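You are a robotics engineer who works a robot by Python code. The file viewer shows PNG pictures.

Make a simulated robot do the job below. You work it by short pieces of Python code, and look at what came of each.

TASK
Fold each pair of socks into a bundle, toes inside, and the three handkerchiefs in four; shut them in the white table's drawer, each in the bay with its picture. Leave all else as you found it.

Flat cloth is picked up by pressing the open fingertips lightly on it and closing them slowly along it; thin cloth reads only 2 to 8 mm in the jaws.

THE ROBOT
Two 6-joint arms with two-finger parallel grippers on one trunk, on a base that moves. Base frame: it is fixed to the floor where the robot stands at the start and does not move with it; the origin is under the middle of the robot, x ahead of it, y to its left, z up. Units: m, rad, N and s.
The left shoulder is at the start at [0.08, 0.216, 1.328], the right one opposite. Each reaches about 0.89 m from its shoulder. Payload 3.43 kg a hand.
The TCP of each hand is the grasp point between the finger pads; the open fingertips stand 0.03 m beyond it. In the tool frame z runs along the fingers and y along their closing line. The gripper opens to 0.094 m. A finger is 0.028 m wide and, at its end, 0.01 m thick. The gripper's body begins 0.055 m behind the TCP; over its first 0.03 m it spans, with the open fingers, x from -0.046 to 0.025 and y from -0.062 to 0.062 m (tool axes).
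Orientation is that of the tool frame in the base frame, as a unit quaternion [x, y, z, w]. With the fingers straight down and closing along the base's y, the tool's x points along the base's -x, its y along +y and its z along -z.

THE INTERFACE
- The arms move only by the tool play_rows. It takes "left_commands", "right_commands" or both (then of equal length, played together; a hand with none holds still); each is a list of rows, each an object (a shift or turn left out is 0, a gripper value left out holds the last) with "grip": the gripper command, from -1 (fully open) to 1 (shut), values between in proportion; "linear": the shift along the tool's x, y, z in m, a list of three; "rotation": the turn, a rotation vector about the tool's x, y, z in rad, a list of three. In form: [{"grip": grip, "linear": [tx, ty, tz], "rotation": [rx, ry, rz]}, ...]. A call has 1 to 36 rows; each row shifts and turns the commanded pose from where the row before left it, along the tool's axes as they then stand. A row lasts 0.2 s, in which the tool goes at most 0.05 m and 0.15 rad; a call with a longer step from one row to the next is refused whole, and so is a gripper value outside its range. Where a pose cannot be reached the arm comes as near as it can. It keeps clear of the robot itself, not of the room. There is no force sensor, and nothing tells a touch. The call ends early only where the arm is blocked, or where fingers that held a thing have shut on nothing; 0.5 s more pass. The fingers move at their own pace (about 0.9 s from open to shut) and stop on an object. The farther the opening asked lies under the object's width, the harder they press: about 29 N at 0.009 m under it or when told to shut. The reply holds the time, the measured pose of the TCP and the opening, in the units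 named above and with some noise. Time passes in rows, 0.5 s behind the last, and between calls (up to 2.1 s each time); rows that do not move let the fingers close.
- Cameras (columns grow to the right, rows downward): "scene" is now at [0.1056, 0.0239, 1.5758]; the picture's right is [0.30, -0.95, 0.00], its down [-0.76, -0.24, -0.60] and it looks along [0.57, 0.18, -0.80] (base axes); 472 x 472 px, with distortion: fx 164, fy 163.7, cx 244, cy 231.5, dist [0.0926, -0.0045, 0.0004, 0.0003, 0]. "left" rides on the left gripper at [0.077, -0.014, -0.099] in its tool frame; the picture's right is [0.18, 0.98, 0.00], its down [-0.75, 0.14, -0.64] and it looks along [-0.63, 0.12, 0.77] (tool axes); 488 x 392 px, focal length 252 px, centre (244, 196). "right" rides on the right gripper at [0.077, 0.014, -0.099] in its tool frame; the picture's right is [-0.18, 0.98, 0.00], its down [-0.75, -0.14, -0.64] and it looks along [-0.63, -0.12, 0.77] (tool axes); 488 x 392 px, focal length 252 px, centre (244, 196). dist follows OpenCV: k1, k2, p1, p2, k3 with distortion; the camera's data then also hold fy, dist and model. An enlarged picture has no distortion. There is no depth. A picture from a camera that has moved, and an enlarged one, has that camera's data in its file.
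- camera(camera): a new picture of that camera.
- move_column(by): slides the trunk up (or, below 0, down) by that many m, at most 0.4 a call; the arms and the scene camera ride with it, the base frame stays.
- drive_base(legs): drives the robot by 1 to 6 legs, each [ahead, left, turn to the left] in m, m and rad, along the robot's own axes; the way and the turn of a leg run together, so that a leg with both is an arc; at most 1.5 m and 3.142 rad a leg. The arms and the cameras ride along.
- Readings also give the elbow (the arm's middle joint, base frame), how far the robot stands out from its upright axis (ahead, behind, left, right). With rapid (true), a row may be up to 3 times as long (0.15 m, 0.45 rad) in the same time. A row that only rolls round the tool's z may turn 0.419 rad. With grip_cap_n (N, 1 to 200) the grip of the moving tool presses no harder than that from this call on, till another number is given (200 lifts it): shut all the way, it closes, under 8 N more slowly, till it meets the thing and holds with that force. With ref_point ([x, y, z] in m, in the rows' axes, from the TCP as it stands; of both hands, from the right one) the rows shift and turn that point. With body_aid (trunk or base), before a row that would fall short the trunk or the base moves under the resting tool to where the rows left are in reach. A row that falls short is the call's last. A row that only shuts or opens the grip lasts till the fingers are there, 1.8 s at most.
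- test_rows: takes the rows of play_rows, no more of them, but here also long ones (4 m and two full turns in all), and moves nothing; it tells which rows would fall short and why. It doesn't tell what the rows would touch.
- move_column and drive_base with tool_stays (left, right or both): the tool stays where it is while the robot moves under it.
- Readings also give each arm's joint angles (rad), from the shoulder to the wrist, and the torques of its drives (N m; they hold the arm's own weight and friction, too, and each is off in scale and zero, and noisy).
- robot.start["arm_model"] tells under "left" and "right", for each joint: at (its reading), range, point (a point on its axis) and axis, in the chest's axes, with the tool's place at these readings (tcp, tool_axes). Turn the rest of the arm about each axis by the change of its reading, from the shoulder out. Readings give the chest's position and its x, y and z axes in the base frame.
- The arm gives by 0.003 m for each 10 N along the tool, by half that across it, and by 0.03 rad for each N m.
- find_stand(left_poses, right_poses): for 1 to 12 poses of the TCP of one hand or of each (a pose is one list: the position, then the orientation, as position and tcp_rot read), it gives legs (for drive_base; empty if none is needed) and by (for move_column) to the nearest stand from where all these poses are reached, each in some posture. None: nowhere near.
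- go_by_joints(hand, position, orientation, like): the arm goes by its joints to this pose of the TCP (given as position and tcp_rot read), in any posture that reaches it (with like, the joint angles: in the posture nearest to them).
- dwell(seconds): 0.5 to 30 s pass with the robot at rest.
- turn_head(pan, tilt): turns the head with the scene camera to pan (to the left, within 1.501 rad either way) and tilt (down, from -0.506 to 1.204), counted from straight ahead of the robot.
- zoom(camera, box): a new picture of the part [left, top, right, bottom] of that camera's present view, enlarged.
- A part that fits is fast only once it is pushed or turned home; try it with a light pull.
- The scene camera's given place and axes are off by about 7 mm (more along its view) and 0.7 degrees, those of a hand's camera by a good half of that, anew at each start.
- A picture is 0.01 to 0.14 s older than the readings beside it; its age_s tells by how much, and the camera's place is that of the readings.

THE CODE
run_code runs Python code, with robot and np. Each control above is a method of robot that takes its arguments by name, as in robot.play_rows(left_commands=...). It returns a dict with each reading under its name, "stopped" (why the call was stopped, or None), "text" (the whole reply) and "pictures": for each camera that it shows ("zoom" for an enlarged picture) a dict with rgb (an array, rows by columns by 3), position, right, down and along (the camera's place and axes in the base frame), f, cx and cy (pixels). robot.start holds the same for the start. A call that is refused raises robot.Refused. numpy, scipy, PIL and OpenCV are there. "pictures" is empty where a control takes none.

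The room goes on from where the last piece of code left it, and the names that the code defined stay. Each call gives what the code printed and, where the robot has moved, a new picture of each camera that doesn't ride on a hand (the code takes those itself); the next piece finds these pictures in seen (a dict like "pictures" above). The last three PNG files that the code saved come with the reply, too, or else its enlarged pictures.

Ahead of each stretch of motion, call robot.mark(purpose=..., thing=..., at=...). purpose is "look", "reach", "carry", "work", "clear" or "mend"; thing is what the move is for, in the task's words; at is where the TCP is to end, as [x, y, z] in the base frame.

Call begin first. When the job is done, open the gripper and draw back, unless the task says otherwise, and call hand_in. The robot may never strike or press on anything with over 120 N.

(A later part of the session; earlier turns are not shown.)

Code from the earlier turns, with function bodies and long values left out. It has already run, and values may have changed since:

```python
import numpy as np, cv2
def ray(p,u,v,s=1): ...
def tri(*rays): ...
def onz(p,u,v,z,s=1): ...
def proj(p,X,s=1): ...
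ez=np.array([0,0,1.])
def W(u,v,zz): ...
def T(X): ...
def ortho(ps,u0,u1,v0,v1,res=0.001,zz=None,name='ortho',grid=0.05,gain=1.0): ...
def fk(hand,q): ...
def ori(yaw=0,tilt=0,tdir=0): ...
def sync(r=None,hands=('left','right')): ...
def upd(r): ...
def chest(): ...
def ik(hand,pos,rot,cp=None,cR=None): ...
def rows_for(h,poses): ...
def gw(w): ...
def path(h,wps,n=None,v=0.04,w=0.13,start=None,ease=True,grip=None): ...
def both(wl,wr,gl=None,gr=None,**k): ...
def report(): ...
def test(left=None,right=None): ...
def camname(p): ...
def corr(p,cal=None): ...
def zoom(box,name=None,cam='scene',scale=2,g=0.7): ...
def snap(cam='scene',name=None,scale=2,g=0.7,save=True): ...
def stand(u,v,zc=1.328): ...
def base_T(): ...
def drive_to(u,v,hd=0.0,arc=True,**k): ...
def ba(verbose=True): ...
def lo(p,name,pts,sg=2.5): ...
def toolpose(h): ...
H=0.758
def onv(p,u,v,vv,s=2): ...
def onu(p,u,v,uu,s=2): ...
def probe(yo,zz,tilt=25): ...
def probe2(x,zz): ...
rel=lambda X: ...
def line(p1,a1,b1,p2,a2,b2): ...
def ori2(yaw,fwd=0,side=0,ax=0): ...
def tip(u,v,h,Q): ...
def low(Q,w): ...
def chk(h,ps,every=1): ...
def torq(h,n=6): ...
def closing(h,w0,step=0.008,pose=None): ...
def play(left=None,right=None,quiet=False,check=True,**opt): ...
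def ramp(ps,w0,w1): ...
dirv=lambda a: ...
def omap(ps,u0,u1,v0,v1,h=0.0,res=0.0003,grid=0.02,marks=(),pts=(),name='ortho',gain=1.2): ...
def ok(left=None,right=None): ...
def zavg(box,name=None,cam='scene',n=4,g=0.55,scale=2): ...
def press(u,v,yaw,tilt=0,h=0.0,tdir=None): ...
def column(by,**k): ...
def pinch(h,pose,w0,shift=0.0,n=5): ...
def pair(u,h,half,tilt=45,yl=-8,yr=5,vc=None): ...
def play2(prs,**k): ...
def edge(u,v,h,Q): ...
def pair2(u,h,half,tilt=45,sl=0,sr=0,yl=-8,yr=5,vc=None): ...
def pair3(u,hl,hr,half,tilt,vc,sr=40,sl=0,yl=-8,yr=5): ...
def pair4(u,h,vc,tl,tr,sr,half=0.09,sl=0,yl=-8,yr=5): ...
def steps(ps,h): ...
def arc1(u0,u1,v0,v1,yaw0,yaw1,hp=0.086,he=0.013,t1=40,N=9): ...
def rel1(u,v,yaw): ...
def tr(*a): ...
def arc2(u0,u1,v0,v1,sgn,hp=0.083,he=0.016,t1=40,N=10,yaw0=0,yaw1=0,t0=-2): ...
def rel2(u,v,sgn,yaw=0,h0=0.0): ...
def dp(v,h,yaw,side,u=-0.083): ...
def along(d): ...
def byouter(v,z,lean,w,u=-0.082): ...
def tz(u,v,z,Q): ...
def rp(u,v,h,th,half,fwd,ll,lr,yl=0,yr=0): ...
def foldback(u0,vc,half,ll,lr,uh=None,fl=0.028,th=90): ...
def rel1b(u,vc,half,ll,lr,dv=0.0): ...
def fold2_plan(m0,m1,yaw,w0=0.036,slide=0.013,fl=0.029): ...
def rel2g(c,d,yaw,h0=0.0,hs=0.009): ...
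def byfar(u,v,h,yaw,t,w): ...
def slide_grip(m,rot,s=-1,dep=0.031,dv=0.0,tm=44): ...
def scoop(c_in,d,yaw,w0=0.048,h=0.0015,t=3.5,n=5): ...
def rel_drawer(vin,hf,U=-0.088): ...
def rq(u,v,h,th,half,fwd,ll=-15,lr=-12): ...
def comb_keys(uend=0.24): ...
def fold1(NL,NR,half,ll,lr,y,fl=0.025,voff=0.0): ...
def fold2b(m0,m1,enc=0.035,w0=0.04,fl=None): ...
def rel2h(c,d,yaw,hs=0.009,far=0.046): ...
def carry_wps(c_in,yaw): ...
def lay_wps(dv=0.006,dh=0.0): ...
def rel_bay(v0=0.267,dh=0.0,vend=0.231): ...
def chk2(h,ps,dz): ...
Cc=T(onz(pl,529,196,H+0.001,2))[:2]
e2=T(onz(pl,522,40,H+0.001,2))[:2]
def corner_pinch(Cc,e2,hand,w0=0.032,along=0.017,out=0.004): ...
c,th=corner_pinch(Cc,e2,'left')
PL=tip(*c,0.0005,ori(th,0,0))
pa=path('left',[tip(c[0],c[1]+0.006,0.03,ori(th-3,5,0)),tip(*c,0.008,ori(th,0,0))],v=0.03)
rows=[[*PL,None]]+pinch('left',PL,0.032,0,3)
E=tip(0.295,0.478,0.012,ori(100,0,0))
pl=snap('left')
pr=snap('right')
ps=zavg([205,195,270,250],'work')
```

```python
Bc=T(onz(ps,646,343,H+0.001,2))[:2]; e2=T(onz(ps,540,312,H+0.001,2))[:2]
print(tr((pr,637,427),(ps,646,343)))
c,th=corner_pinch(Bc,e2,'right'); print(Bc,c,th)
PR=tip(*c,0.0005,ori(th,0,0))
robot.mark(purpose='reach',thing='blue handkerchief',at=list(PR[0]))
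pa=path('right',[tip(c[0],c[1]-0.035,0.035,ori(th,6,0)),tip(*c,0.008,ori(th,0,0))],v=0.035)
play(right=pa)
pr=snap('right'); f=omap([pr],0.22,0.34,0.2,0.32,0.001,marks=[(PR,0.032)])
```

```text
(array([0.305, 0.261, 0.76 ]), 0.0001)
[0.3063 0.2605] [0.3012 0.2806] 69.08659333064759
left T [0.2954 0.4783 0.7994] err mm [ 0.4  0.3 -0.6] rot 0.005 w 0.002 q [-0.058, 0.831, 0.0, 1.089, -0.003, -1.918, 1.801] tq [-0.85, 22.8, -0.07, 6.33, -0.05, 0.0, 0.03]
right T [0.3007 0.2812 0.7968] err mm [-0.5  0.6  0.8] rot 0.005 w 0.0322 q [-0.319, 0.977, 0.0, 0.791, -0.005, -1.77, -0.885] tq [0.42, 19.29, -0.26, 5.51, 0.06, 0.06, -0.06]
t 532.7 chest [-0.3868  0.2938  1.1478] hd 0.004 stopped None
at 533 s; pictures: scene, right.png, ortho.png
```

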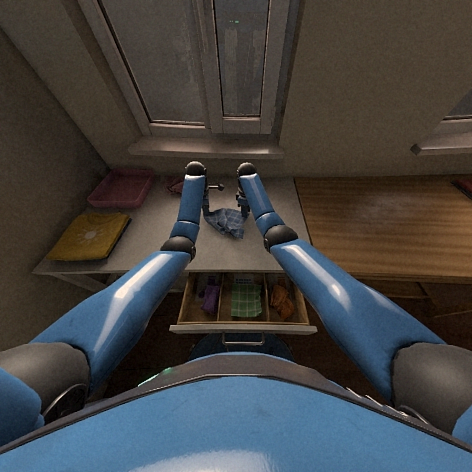

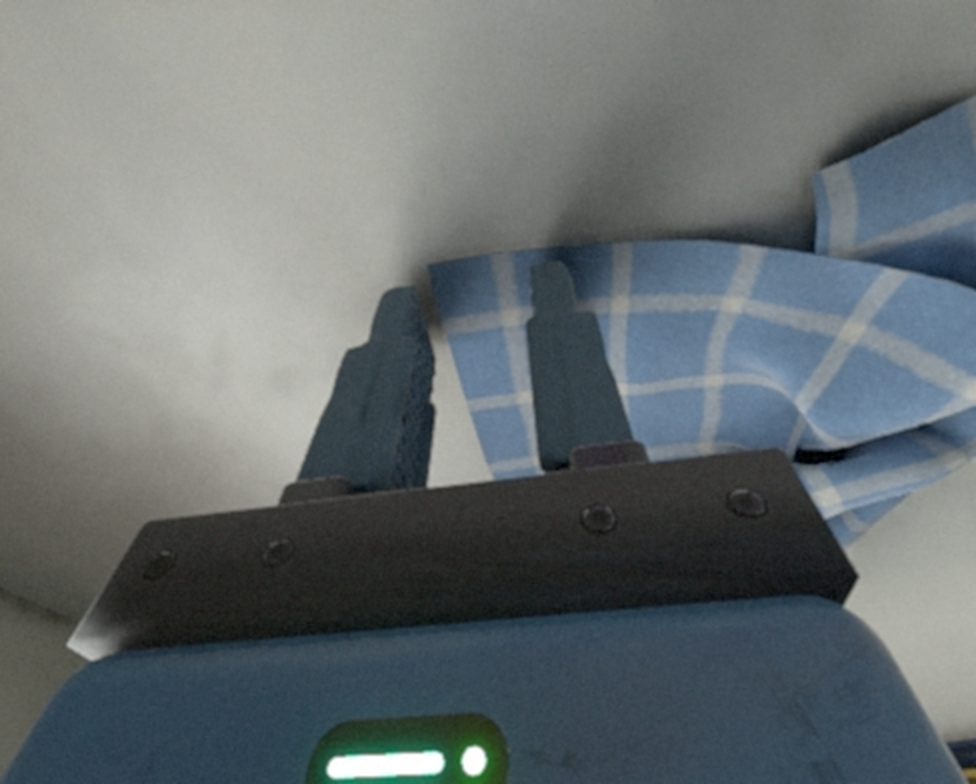

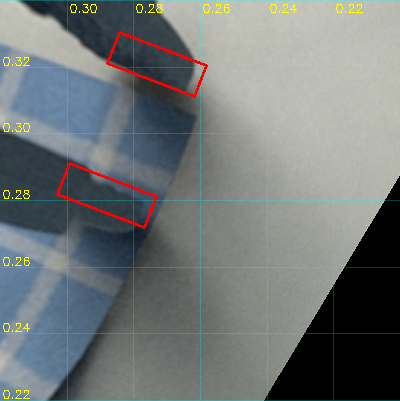

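```python
play(right=[[*PR,None]]+pinch('right',PR,0.032,0,3))
S=rp(0.285,0.365,0.018,90,0.1065,12,4,7)
robot.mark(purpose='work',thing='blue handkerchief',at=list(S[1][0]+0.262*ez))
play2([S],v=0.02,w=0.1)
column(0.262)
pl=snap('left'); pr=snap('right'); ps=zavg([185,175,275,265],'work')
```

```text
left T [0.2953 0.4784 0.7996] err mm [ 0.3  0.4 -0.4] rot 0.005 w 0.002 q [-0.058, 0.831, 0.0, 1.089, -0.003, -1.918, 1.801] tq [-0.9, 22.49, -0.05, 6.48, -0.05, -0.02, 0.02]
right T [0.3015 0.2808 0.7912] err mm [0.3 0.2 2.7] rot 0.004 w 0.002 q [-0.318, 0.976, 0.0, 0.778, -0.002, -1.749, -0.887] tq [0.6, 17.78, -0.11, 4.79, -0.19, 0.18, 0.04]
t 539.9 chest [-0.3871  0.294   1.1478] hd 0.004 stopped None
left T [0.2791 0.4693 0.8048] err mm [ 0.3 -0.1 -0.5] rot 0.006 w 0.002 q [-0.106, 0.658, 0.0, 1.417, -0.101, -1.871, 1.642] tq [-0.91, 20.39, -0.08, 6.1, -0.18, 0.21, 0.09]
right T [0.2792 0.2549 0.8056] err mm [0.4 0.  0.5] rot 0.009 w 0.002 q [-0.271, 0.703, 0.0, 1.333, 0.056, -1.799, -1.292] tq [-0.18, 17.51, 0.28, 5.19, -0.08, 0.32, 0.05]
t 541.6 chest [-0.3867  0.2939  1.1478] hd 0.004 stopped None
left T [0.2789 0.4695 1.0653] err mm [ 0.1  0.1 -2. ] rot 0.006 w 0.002 q [-0.106, 0.656, 0.0, 1.415, -0.101, -1.869, 1.644] tq [-0.84, 20.64, -0.08, 6.61, -0.14, 0.16, 0.03]
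right T [0.2794 0.2553 1.0676] err mm [0.6 0.4 0.5] rot 0.010 w 0.002 q [-0.271, 0.703, 0.0, 1.333, 0.054, -1.799, -1.288] tq [-0.3, 17.39, -0.13, 5.82, -0.05, 0.33, 0.03]
t 545.4 chest [-0.3863  0.2938  1.4101] hd 0.004 stopped None
at 547 s; pictures: scene, left.png, right.png, work.png
```

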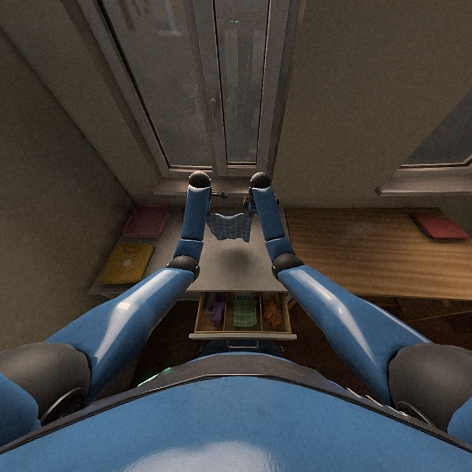

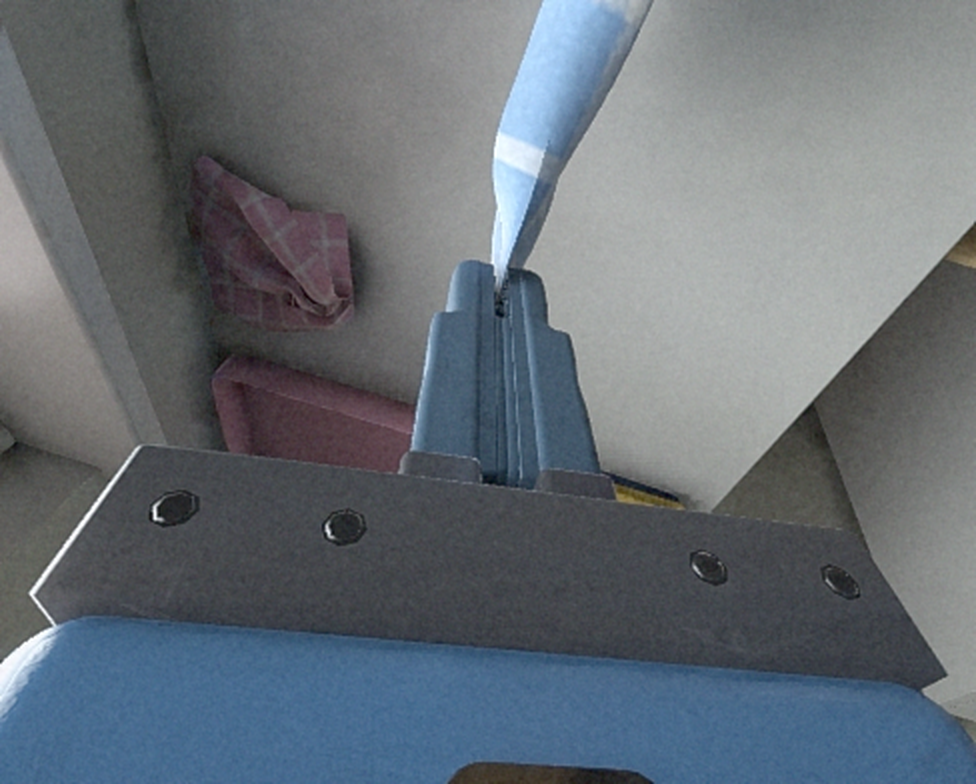

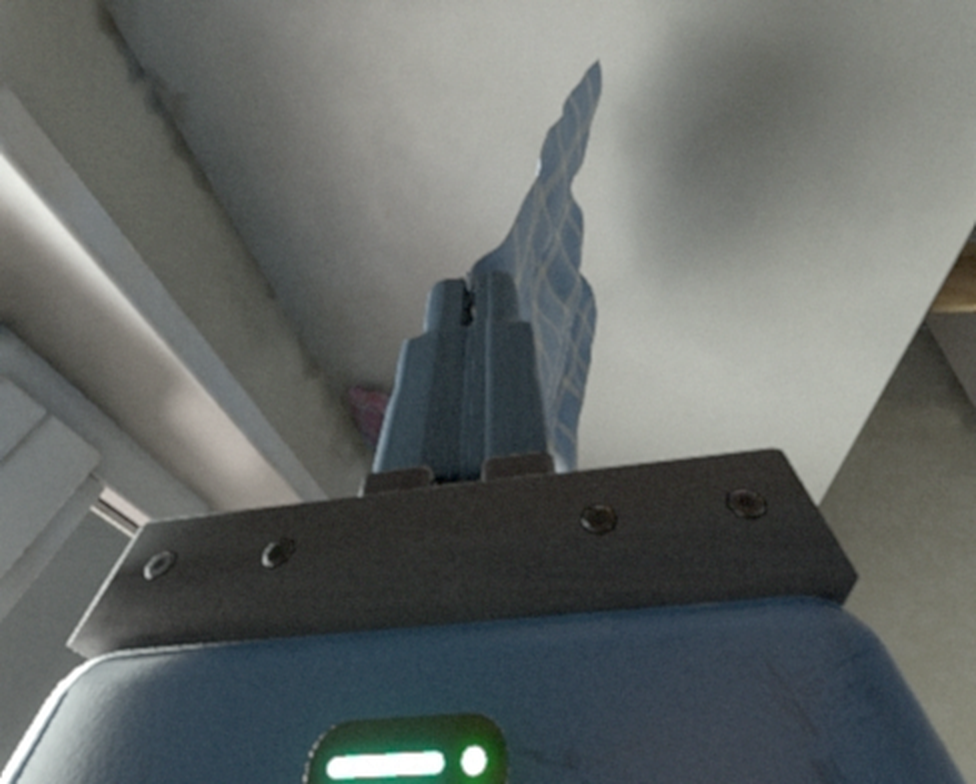

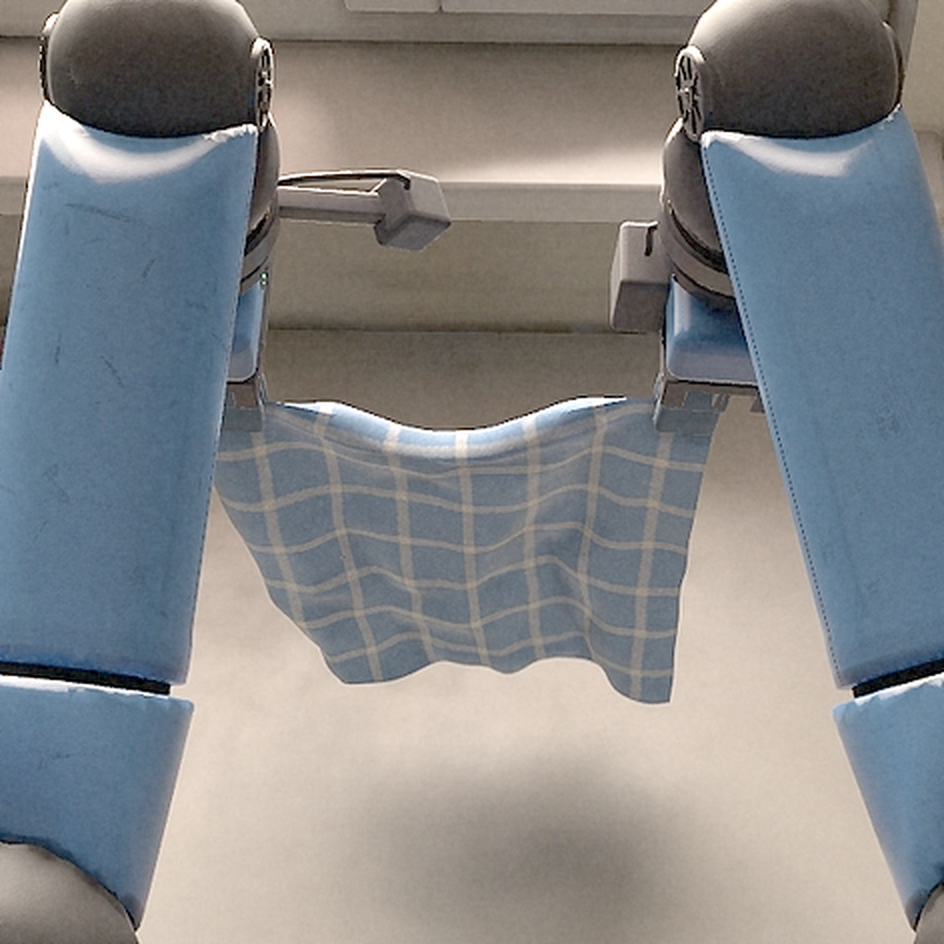

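```python
def comb_path(half,ll,lr,y=0,v=0.29,pre=()):
    prs=list(pre)+[rp(u,v,h,90,half,fw,ll,lr,y,y) for u,h,fw in comb_keys()]
    return both([p[0] for p in prs],[p[1] for p in prs],v=0.03)
for ll,lr in ((2,4),(4,7),(8,13)):
    pre=[rp(0.14,0.32,0.265,90,0.1075,23,ll,lr)]
    pl_,pr_=comb_path(0.1075,ll,lr,pre=pre); print(ll,lr,len(pl_),ok(pl_,pr_))
chk('left',pl_,3); chk('right',pr_,3)
```

```text
2 4 25 (True, 'every row is in reach')
4 7 25 (True, 'every row is in reach')
8 13 25 (True, 'every row is in reach')
0 [0.265 0.465 1.066] [-0.12  0.61  1.5  -0.11 -1.89  1.65] 0.549 el [-0.07  0.48  1.13]
3 [0.182 0.438 1.057] [-0.23  0.35  1.88 -0.2  -1.93  1.72] 0.462 el [-0.15  0.47  1.08]
6 [0.097 0.415 1.047] [-0.37  0.11  2.17 -0.3  -1.9   1.82] 0.386 el [-0.24  0.48  1.05]
9 [0.01  0.395 1.036] [-0.59 -0.13  2.37 -0.41 -1.85  2.  ] 0.327 el [-0.32  0.52  1.05]
12 [-0.063  0.393  0.997] [-0.81 -0.37  2.42 -0.49 -1.74  2.25] 0.313 el [-0.38  0.58  1.06]
15 [0.004 0.393 0.965] [-0.57 -0.19  2.2  -0.34 -1.72  2.06] 0.375 el [-0.33  0.53  1.05]
18 [0.085 0.393 0.932] [-0.42  0.03  1.9  -0.26 -1.68  1.95] 0.458 el [-0.26  0.49  1.05]
21 [0.161 0.393 0.887] [-0.34  0.24  1.49 -0.21 -1.55  1.91] 0.55 el [-0.19  0.47  1.07]
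24 [0.233 0.393 0.877] [-0.29  0.47  1.13 -0.2  -1.42  1.88] 0.615 el [-0.12  0.45  1.1 ]
0 [0.265 0.25  1.066] [-0.26  0.65  1.43 -0.07 -1.82  1.29] 0.564 el [-0.07  0.14  1.14]
3 [0.182 0.221 1.056] [-0.24  0.35  1.87 -0.11 -1.86  1.31] 0.464 el [-0.15  0.12  1.08]
6 [0.098 0.197 1.046] [-0.22  0.07  2.21 -0.13 -1.8   1.34] 0.375 el [-0.25  0.09  1.05]
9 [0.011 0.178 1.036] [-0.23 -0.24  2.46 -0.11 -1.66  1.35] 0.301 el [-0.36  0.07  1.05]
12 [-0.063  0.176  0.997] [-0.35 -0.55  2.51 -0.04 -1.38  1.28] 0.284 el [-0.45  0.02  1.08]
15 [0.004 0.176 0.965] [-0.22 -0.3   2.29 -0.13 -1.53  1.37] 0.352 el [-0.38  0.06  1.05]
18 [0.085 0.176 0.931] [-0.15 -0.05  1.97 -0.18 -1.57  1.42] 0.439 el [-0.29  0.08  1.05]
21 [0.161 0.176 0.886] [-0.12  0.18  1.57 -0.2  -1.48  1.47] 0.535 el [-0.2   0.09  1.06]
24 [0.233 0.176 0.876] [-0.1   0.41  1.21 -0.21 -1.38  1.51] 0.601 el [-0.13  0.1   1.09]
at 549 s; pictures: scene
```

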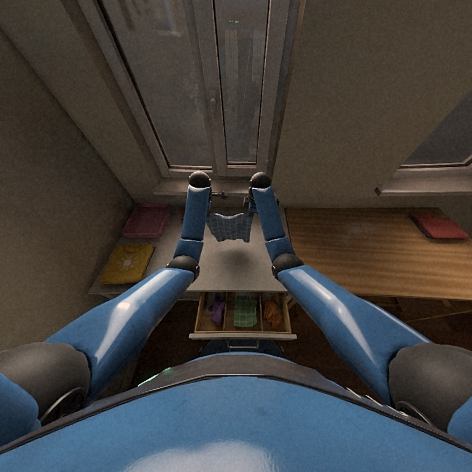

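```python
ll,lr,half=2,4,0.1075
pl_,pr_=comb_path(half,ll,lr,pre=[rp(0.14,0.32,0.265,90,half,23,ll,lr)])
robot.mark(purpose='work',thing='blue handkerchief',at=list(pr_[-1][0]))
play(pl_,pr_)
pl=snap('left'); pr=snap('right'); ps=zavg([205,225,290,300],'work')
```

```text
left T [0.2335 0.3969 0.877 ] err mm [ 0.2  0.5 -0.2] rot 0.008 w 0.002 q [-0.243, 0.447, 0.0, 1.168, -0.093, -1.396, 1.822] tq [-1.05, 16.79, -0.08, 7.05, -0.17, 0.18, 0.08]
right T [0.2338 0.1799 0.879 ] err mm [ 0.5 -0.5  1.8] rot 0.010 w 0.002 q [-0.171, 0.419, 0.0, 1.216, 0.03, -1.393, -1.41] tq [-0.55, 13.19, 0.02, 5.98, -0.05, 0.42, 0.07]
t 554.2 chest [-0.3876  0.2937  1.4102] hd 0.004 stopped None
at 554 s; pictures: scene, left.png, right.png, work.png
```

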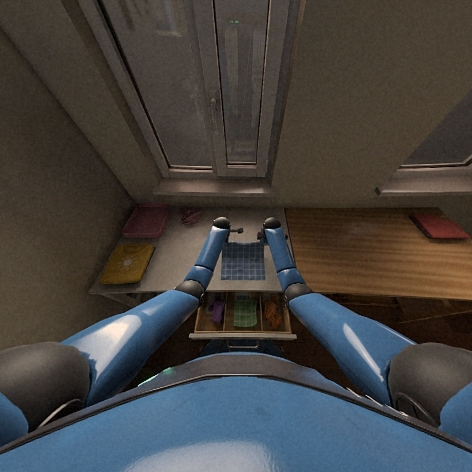

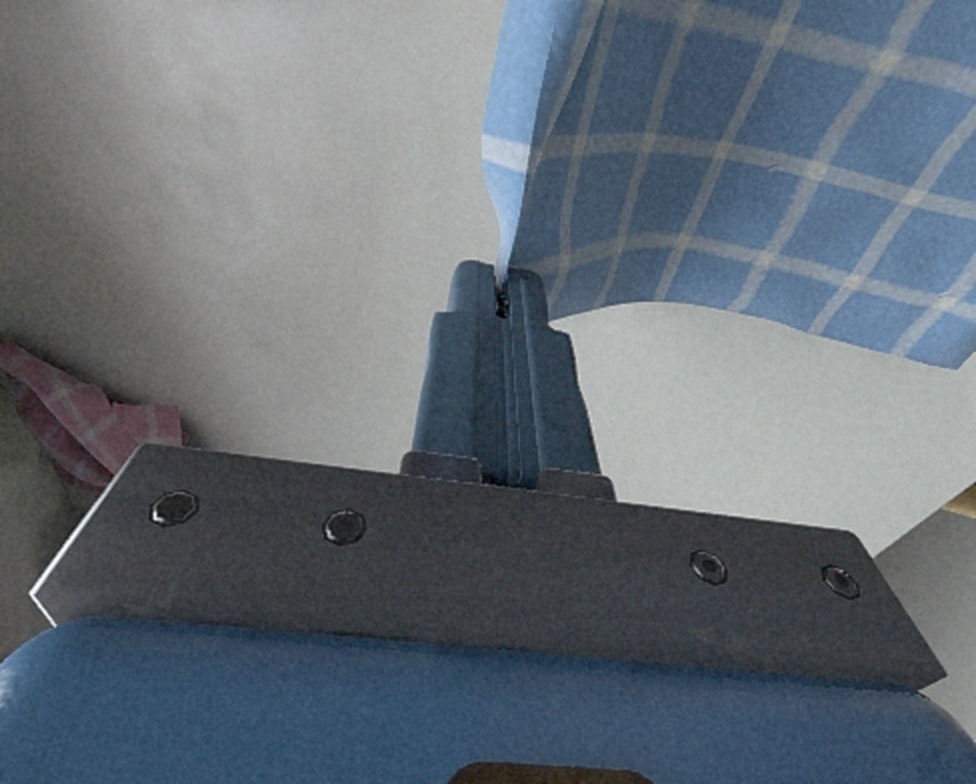

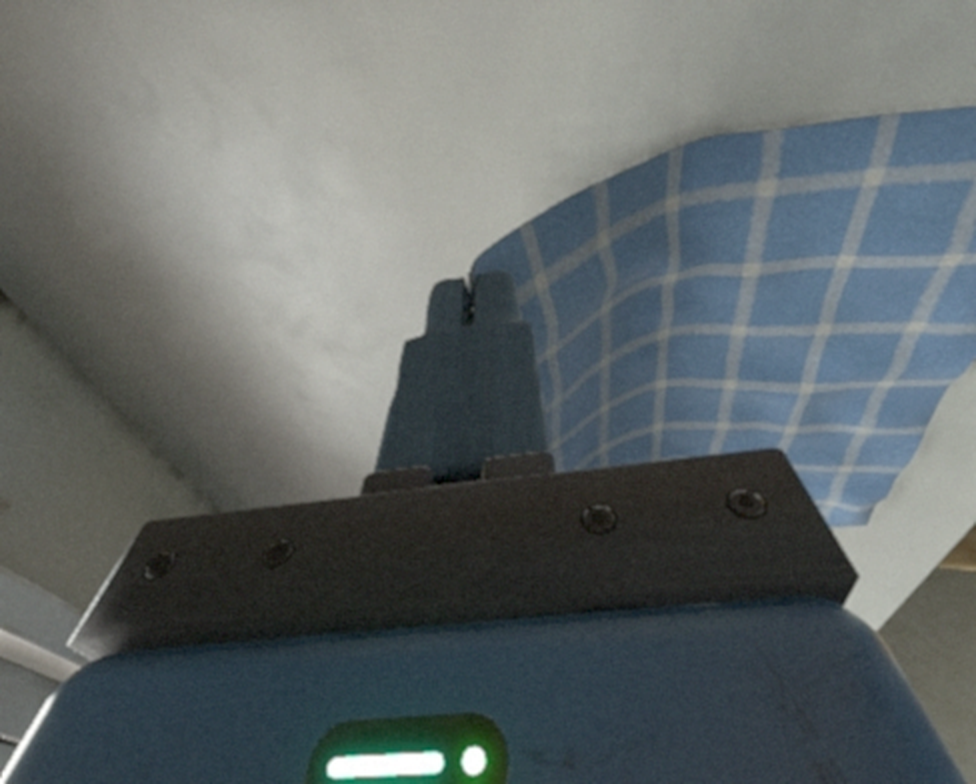

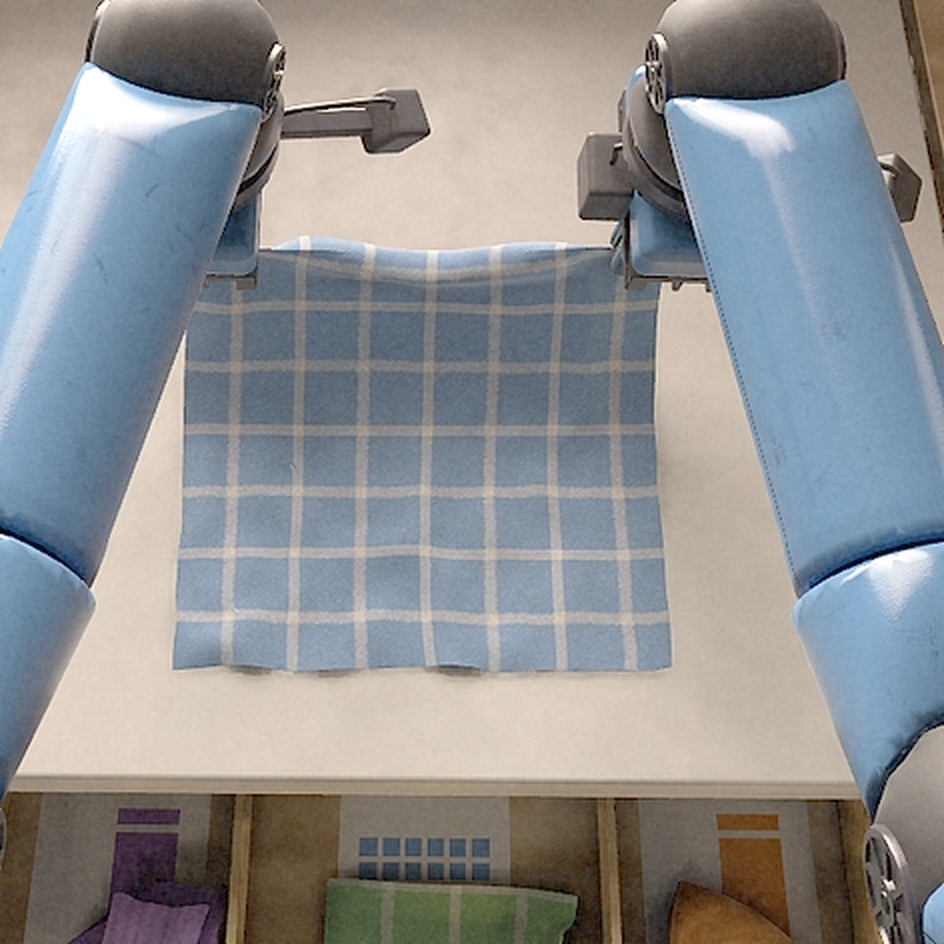

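```python
NL=T(onz(ps,173,669,H+0.001,2))[:2]; NR=T(onz(ps,671,667,H+0.001,2))[:2]
print(NL,NR,np.linalg.norm(NL-NR),T(onz(pl,955,369,H+0.001,2)),T(onz(pr,868,525,H+0.001,2)))
arc,ra,rb=fold1(NL,NR,half,ll,lr,0,fl=0.026)
pl_,pr_=both([p[0] for p in arc],[p[1] for p in arc],v=0.024)
print(ok(pl_+ra,pr_+rb),steps(pl_+ra,'left'),steps(pr_+rb,'right'))
robot.mark(purpose='work',thing='blue handkerchief',at=list(pr_[-1][0]))
play(pl_,pr_)
pl=snap('left'); pr=snap('right'); ps=zavg([205,225,290,300],'work')
```

```text
[0.0512 0.4147] [0.0546 0.1671] 0.24758602838894297 [0.0536 0.4152 0.759 ] [0.049  0.4141 0.759 ]
(True, 'every row is in reach') (np.float64(0.023331752839036296), 0.13972432100239437) (np.float64(0.022983447041976954), 0.14001785214403392)
left T [0.0588 0.3975 0.7947] err mm [ 0.7 -0.3 -0.3] rot 0.003 w 0.002 q [-0.475, -0.215, 0.0, 1.595, -0.463, -0.808, 2.292] tq [-1.03, 4.47, -0.09, 6.92, -0.46, 0.48, 0.08]
right T [0.063  0.1812 0.7953] err mm [ 1.9 -0.8  0.3] rot 0.004 w 0.002 q [-0.365, -0.241, 0.0, 1.618, -0.279, -0.714, -1.084] tq [-0.42, 3.47, -0.42, 5.71, -0.37, 0.88, 0.04]
t 556.7 chest [-0.3868  0.2937  1.4102] hd 0.004 stopped None
at 557 s; pictures: scene, left.png, right.png, work.png
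```

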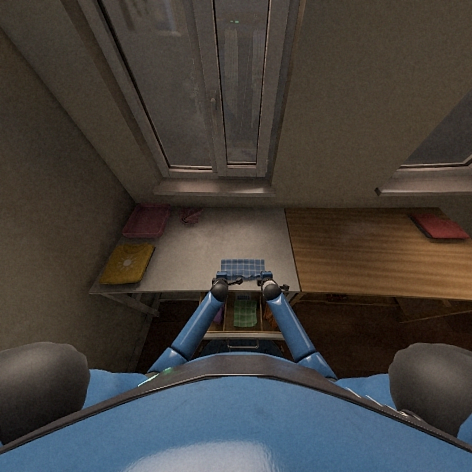

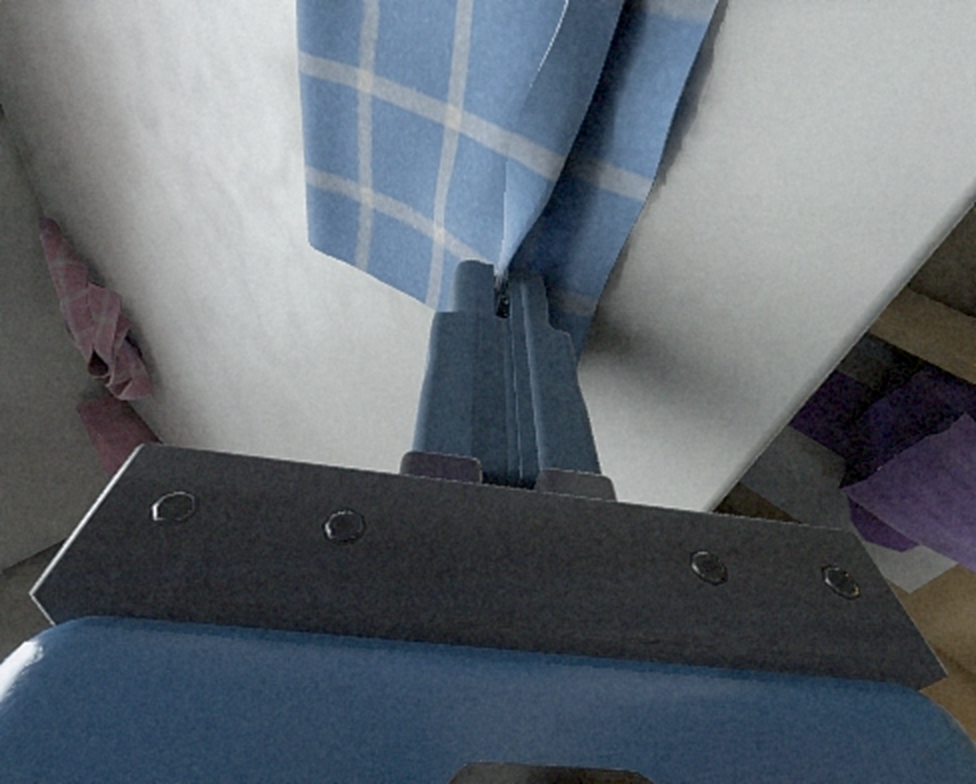

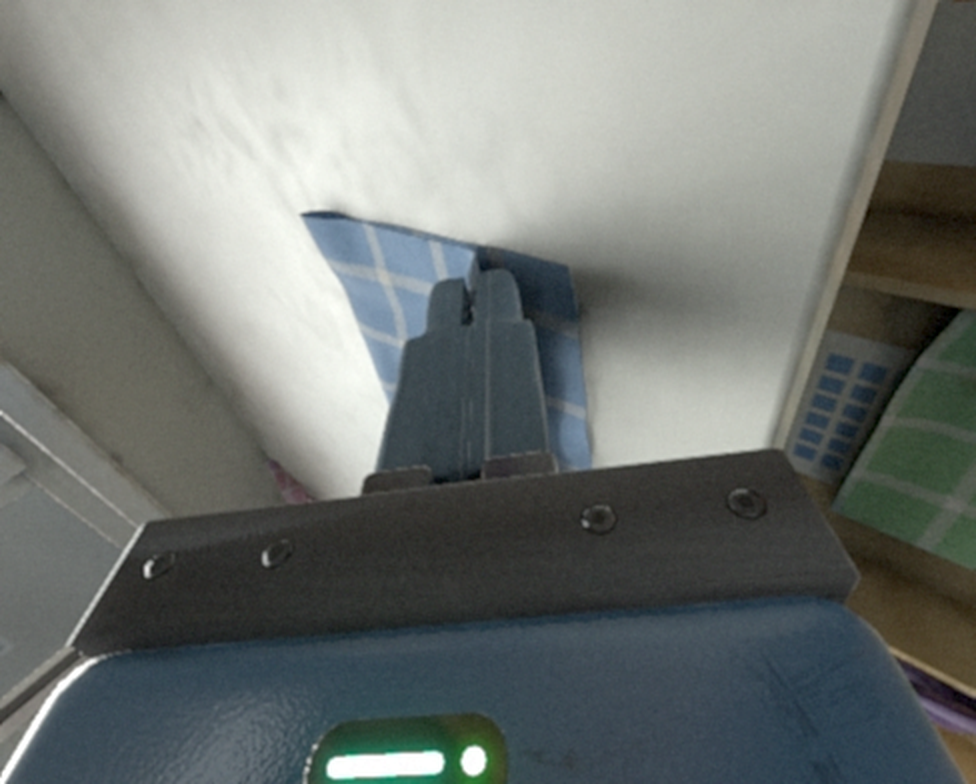

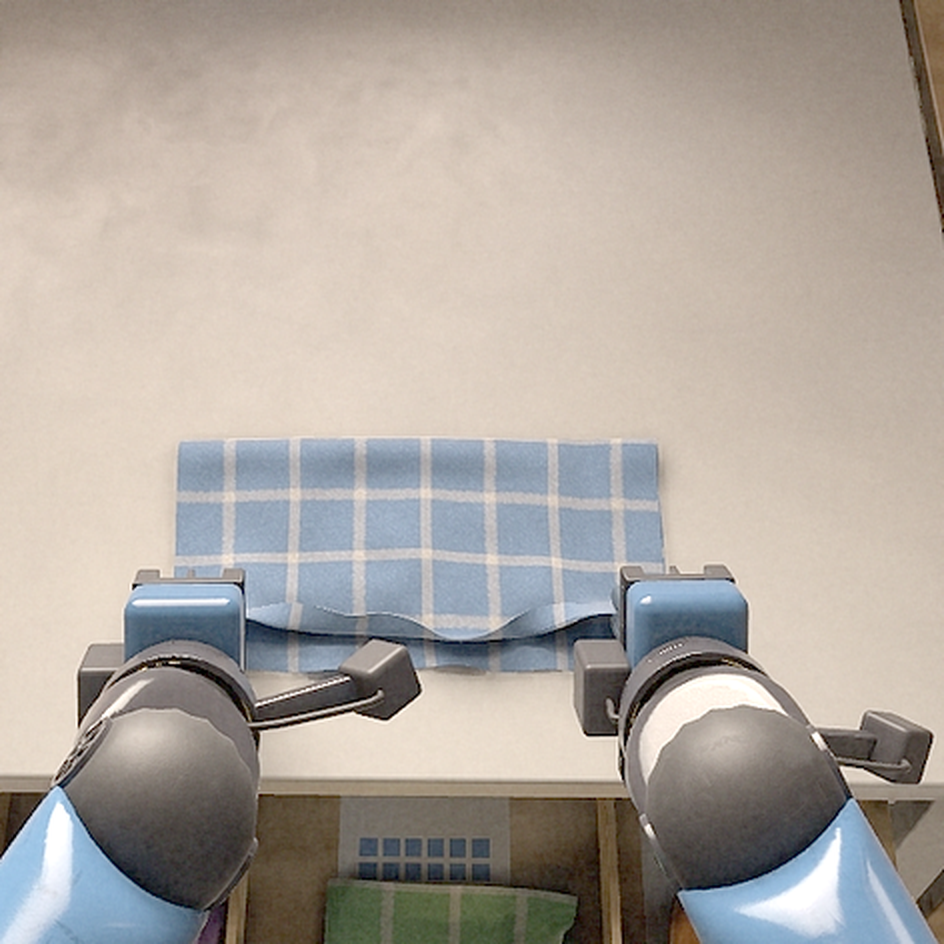

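```python
play(ra,rb)
Lh=tip(0.20,0.60,0.10,ori(0,28,0)); Rh=tip(0.105,0.30,0.06,ori(0,2,-90))
robot.mark(purpose='reach',thing='blue handkerchief',at=list(tip(0.117,0.40,0.001,ori(0))[0]))
wl=[tip(0.055,0.42,0.05,ori(82,4,0)),tip(0.12,0.52,0.085,ori(42,16,0)),Lh]
wr=[tip(0.055,0.19,0.045,ori(82,2,0)),tip(0.075,0.23,0.06,ori(42,2,0)),Rh]
pl_,pr_=both(wl,wr,v=0.04,w=0.145); pr_[3][2]=gw(0.04); pl_[3][2]=gw(0.07)
play(pl_,pr_)
pr=snap('right'); ps=zavg([205,230,290,300],'work')
```

```text
left T [0.0452 0.3982 0.8028] err mm [ 0.8 -0.1 -1.2] rot 0.004 w 0.03 q [-0.311, 0.045, 0.0, 1.51, -0.002, -1.557, 1.894] tq [-1.0, 9.15, -0.13, 6.58, -0.06, -0.07, 0.09]
right T [0.0485 0.1821 0.8047] err mm [ 1.1 -1.2  0.7] rot 0.007 w 0.03 q [-0.283, 0.04, 0.0, 1.524, -0.005, -1.559, -1.3] tq [0.06, 7.99, 0.19, 5.25, -0.02, 0.05, 0.05]
t 559.7 chest [-0.3872  0.2937  1.4101] hd 0.004 stopped None
left T [0.1858 0.6004 0.8844] err mm [-0.1  0.4 -0.1] rot 0.006 w 0.07 q [0.22, 0.141, 0.0, 1.573, 0.11, -1.234, -0.23] tq [-1.2, 11.46, -0.08, 7.36, -0.03, 0.54, 0.09]
right T [0.1056 0.3002 0.8486] err mm [ 0.6 -0.9  0.6] rot 0.009 w 0.04 q [-0.506, 0.33, 0.0, 1.276, -0.038, -1.623, 0.511] tq [0.32, 11.52, -0.16, 5.62, 0.0, 0.14, 0.04]
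t 562.9 chest [-0.3871  0.2935  1.4101] hd 0.004 stopped None
at 563 s; pictures: scene, right.png, work.png
```

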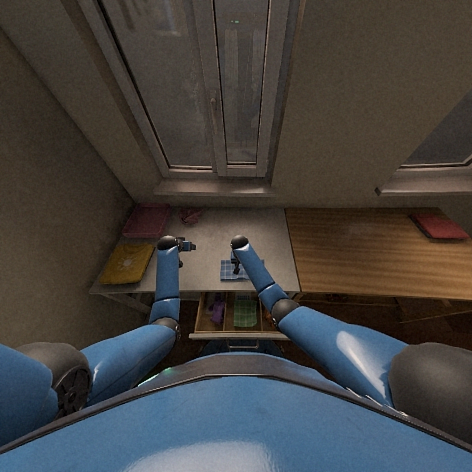

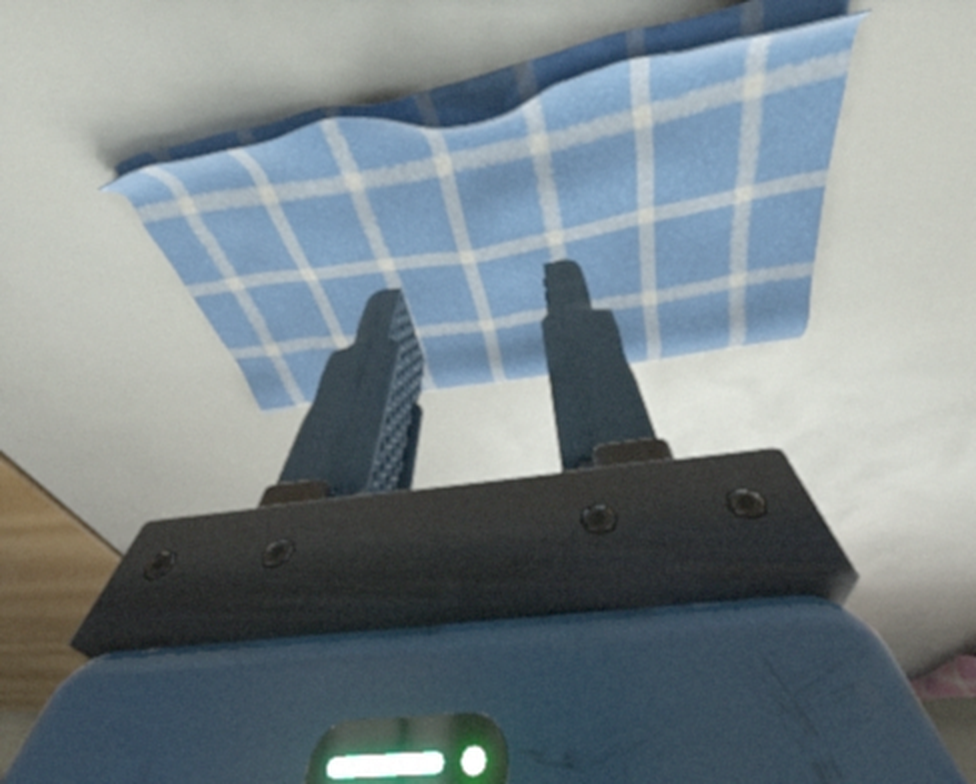

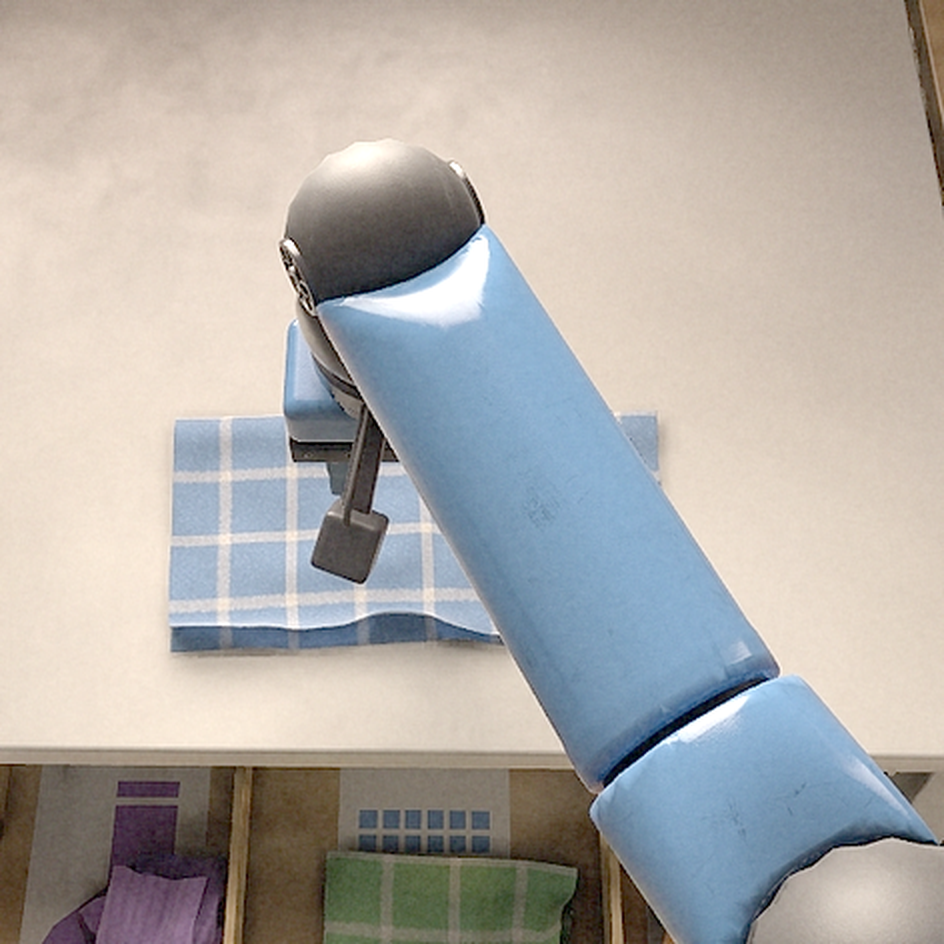

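```python
NLc=T(onz(ps,169,651,H+0.001,2))[:2]; FLc=T(onz(pr,805,335,H+0.002,2))[:2]; NRc=T(onz(pr,113,168,H+0.001,2))[:2]; FRc=T(onz(pr,261,409,H+0.002,2))[:2]
print(NLc,FLc,NRc,FRc,'upper NL',tr((pr,868,12),(ps,168,626)),T(onz(ps,175,420,H+0.002,2)),T(onz(ps,658,413,H+0.002,2)))
m0=(NLc+FLc)/2; m1=(NRc+FRc)/2; print(m0,m1,np.linalg.norm(m0-m1))
app,rows,A,c0,c1,d,yaw=fold2b(m0,m1); print(c0,c1,yaw)
robot.mark(purpose='reach',thing='blue handkerchief',at=list(rows[0][0]))
column(-0.082,tool_stays='both')
pa=path('right',[tip(m0[0]-0.002,0.375,0.042,ori(yaw,2,-90))]+app,v=0.035)
play(right=pa)
pr=snap('right'); f=omap([pr],0.03,0.2,0.33,0.46,0.002,marks=[(rows[0][:2],0.04)])
```

```text
[0.0462 0.416 ] [0.1718 0.4264] [0.0569 0.1674] [0.1768 0.1657] upper NL (array([0.056, 0.416, 0.768]), 0.0002) [0.1716 0.4242 0.76  ] [0.1785 0.1653 0.76  ]
[0.109  0.4212] [0.1169 0.1665] 0.25478138333895406
[0.1099 0.3917] [0.1159 0.1985] 1.7716352531489576
left T [0.1864 0.6006 0.8844] err mm [ 0.5  0.6 -0.1] rot 0.008 w 0.07 q [0.22, 0.176, 0.0, 1.787, 0.103, -1.482, -0.201] tq [-0.87, 12.49, -0.05, 6.69, 0.09, 0.56, 0.03]
right T [0.1064 0.3006 0.8495] err mm [ 1.4 -0.5  1.5] rot 0.008 w 0.04 q [-0.506, 0.342, 0.0, 1.518, -0.04, -1.876, 0.499] tq [-0.17, 12.34, -0.02, 5.1, -0.05, 0.18, 0.09]
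t 564.7 chest [-0.3868  0.2938  1.3283] hd 0.004 stopped None
left T [0.1863 0.6004 0.884 ] err mm [ 0.4  0.4 -0.5] rot 0.008 w 0.07 q [0.22, 0.176, 0.0, 1.785, 0.105, -1.48, -0.201] tq [-0.72, 12.48, -0.05, 6.78, 0.08, 0.5, 0.06]
right T [0.1102 0.4063 0.7954] err mm [ 0.7 -0.9  0.4] rot 0.004 w 0.04 q [-0.675, 0.534, 0.0, 1.044, -0.03, -1.599, 0.644] tq [0.46, 14.67, -0.01, 5.31, 0.08, 0.04, -0.03]
t 566.2 chest [-0.3869  0.2934  1.3283] hd 0.004 stopped None
at 566 s; pictures: scene, right.png, ortho.png
```

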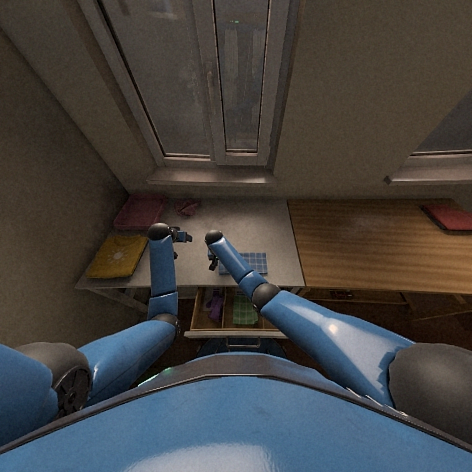

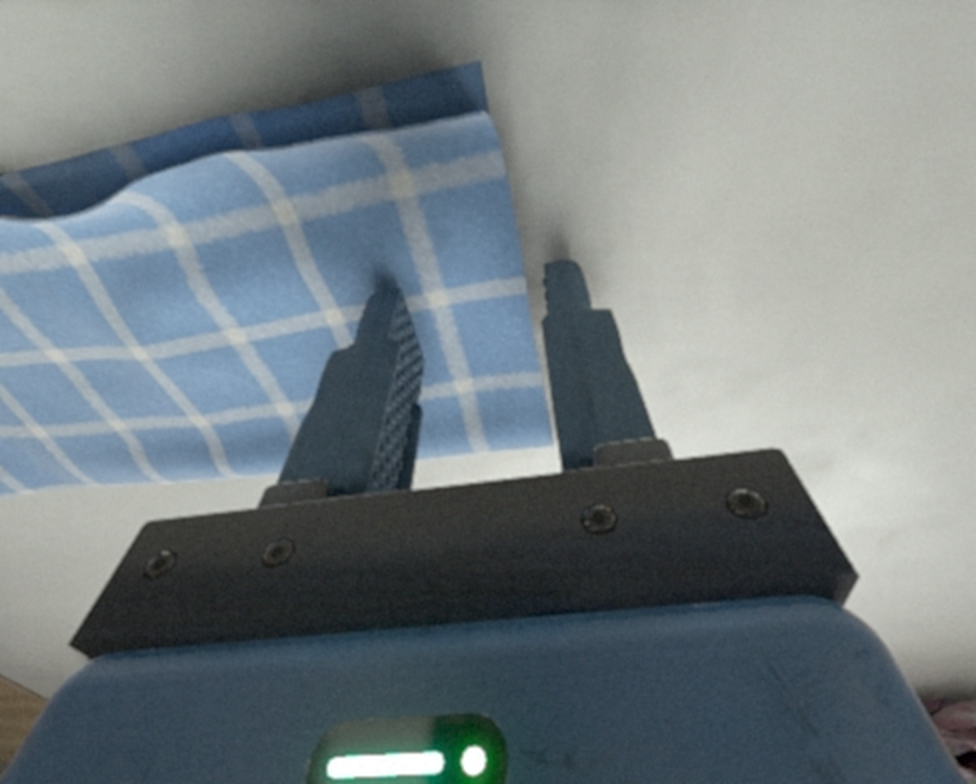

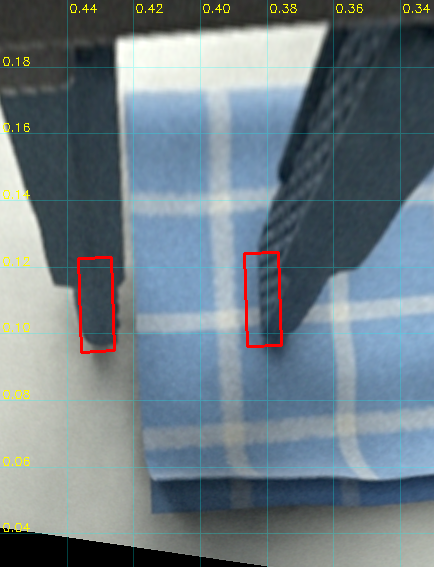

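```python
play(right=rows)
robot.mark(purpose='work',thing='blue handkerchief',at=list(A[-1][0]))
play(right=path('right',A,v=0.024))
pr=snap('right'); ps=zavg([205,240,280,300],'work')
```

```text
left T [0.1858 0.6005 0.8842] err mm [-0.1  0.5 -0.3] rot 0.008 w 0.07 q [0.22, 0.175, 0.0, 1.787, 0.105, -1.48, -0.201] tq [-0.84, 12.5, -0.08, 6.87, 0.06, 0.49, 0.06]
right T [0.1112 0.3929 0.7912] err mm [1.3 0.1 2.2] rot 0.008 w 0.0066 q [-0.654, 0.508, 0.0, 1.073, -0.035, -1.6, 0.625] tq [0.29, 11.69, -0.33, 3.67, -0.25, -0.08, 0.04]
t 568.2 chest [-0.3873  0.2939  1.3283] hd 0.004 stopped None
left T [0.1861 0.6005 0.8841] err mm [ 0.1  0.5 -0.4] rot 0.008 w 0.07 q [0.22, 0.175, 0.0, 1.787, 0.105, -1.482, -0.201] tq [-0.83, 12.39, -0.11, 6.84, 0.04, 0.49, 0.06]
right T [0.1178 0.1785 0.7977] err mm [ 1.4 -0.8  0.7] rot 0.012 w 0.0024 q [0.077, 0.202, 0.0, 1.405, 0.691, -1.66, -0.063] tq [-0.68, 9.64, 0.08, 5.38, 0.77, 0.17, 0.07]
t 571.3 chest [-0.3868  0.2938  1.3283] hd 0.004 stopped None
at 571 s; pictures: scene, right.png, work.png
```

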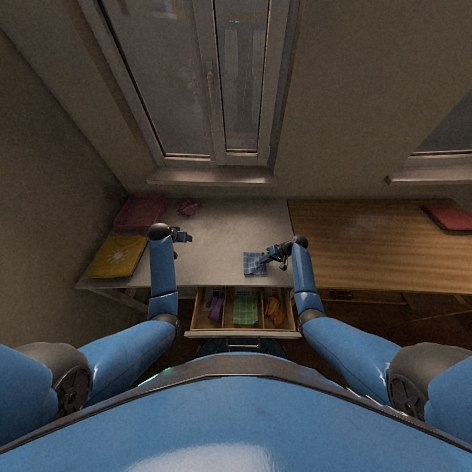

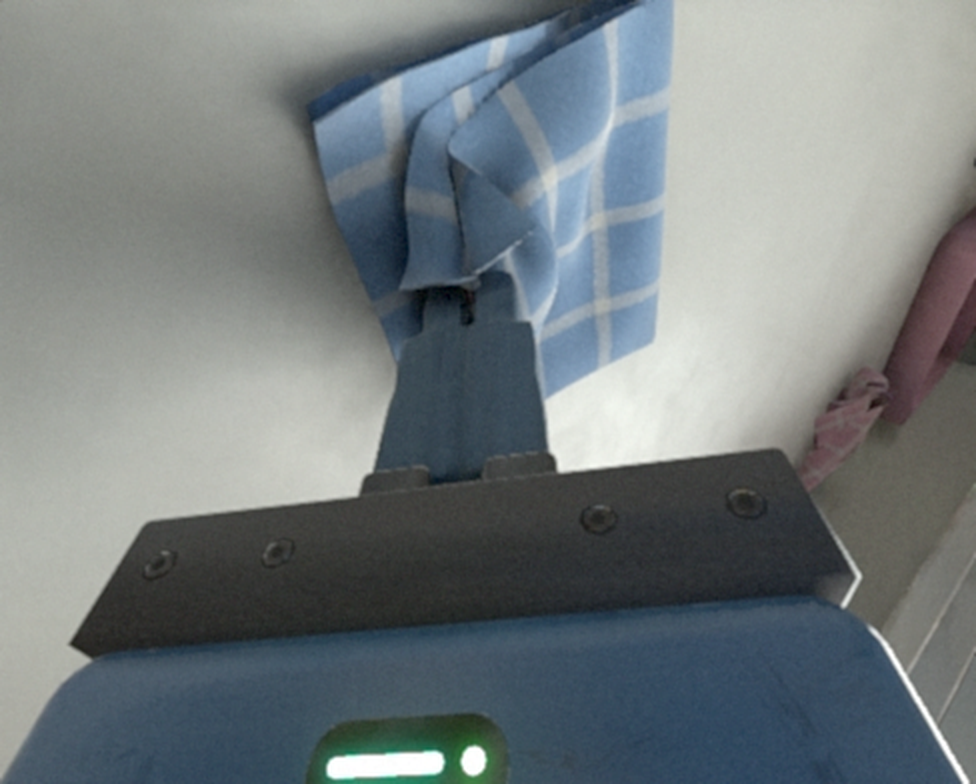

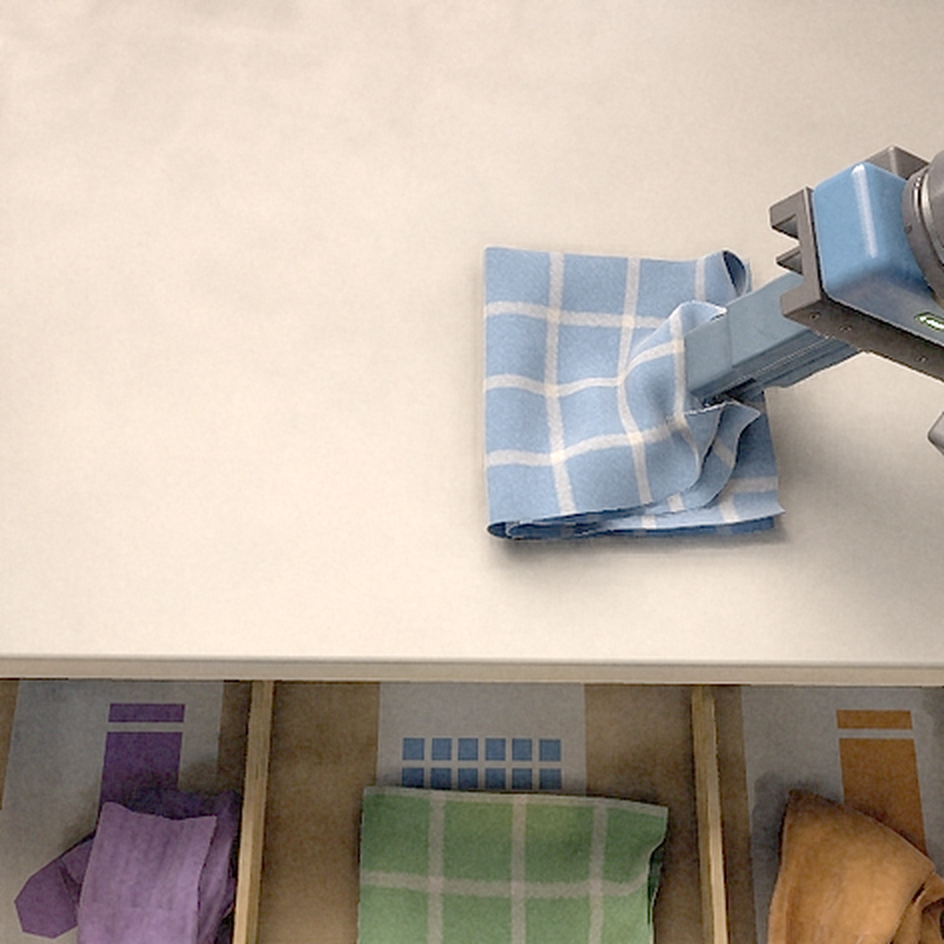

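```python
pz=zavg([240,250,272,282],'zb',n=6,g=0.8)
zr=zavg([140,0,350,200],'zr','right',n=3,g=0.8)
pl=snap('left')
```

```text
at 571 s; pictures: zb.png, zr.png, left.png
```

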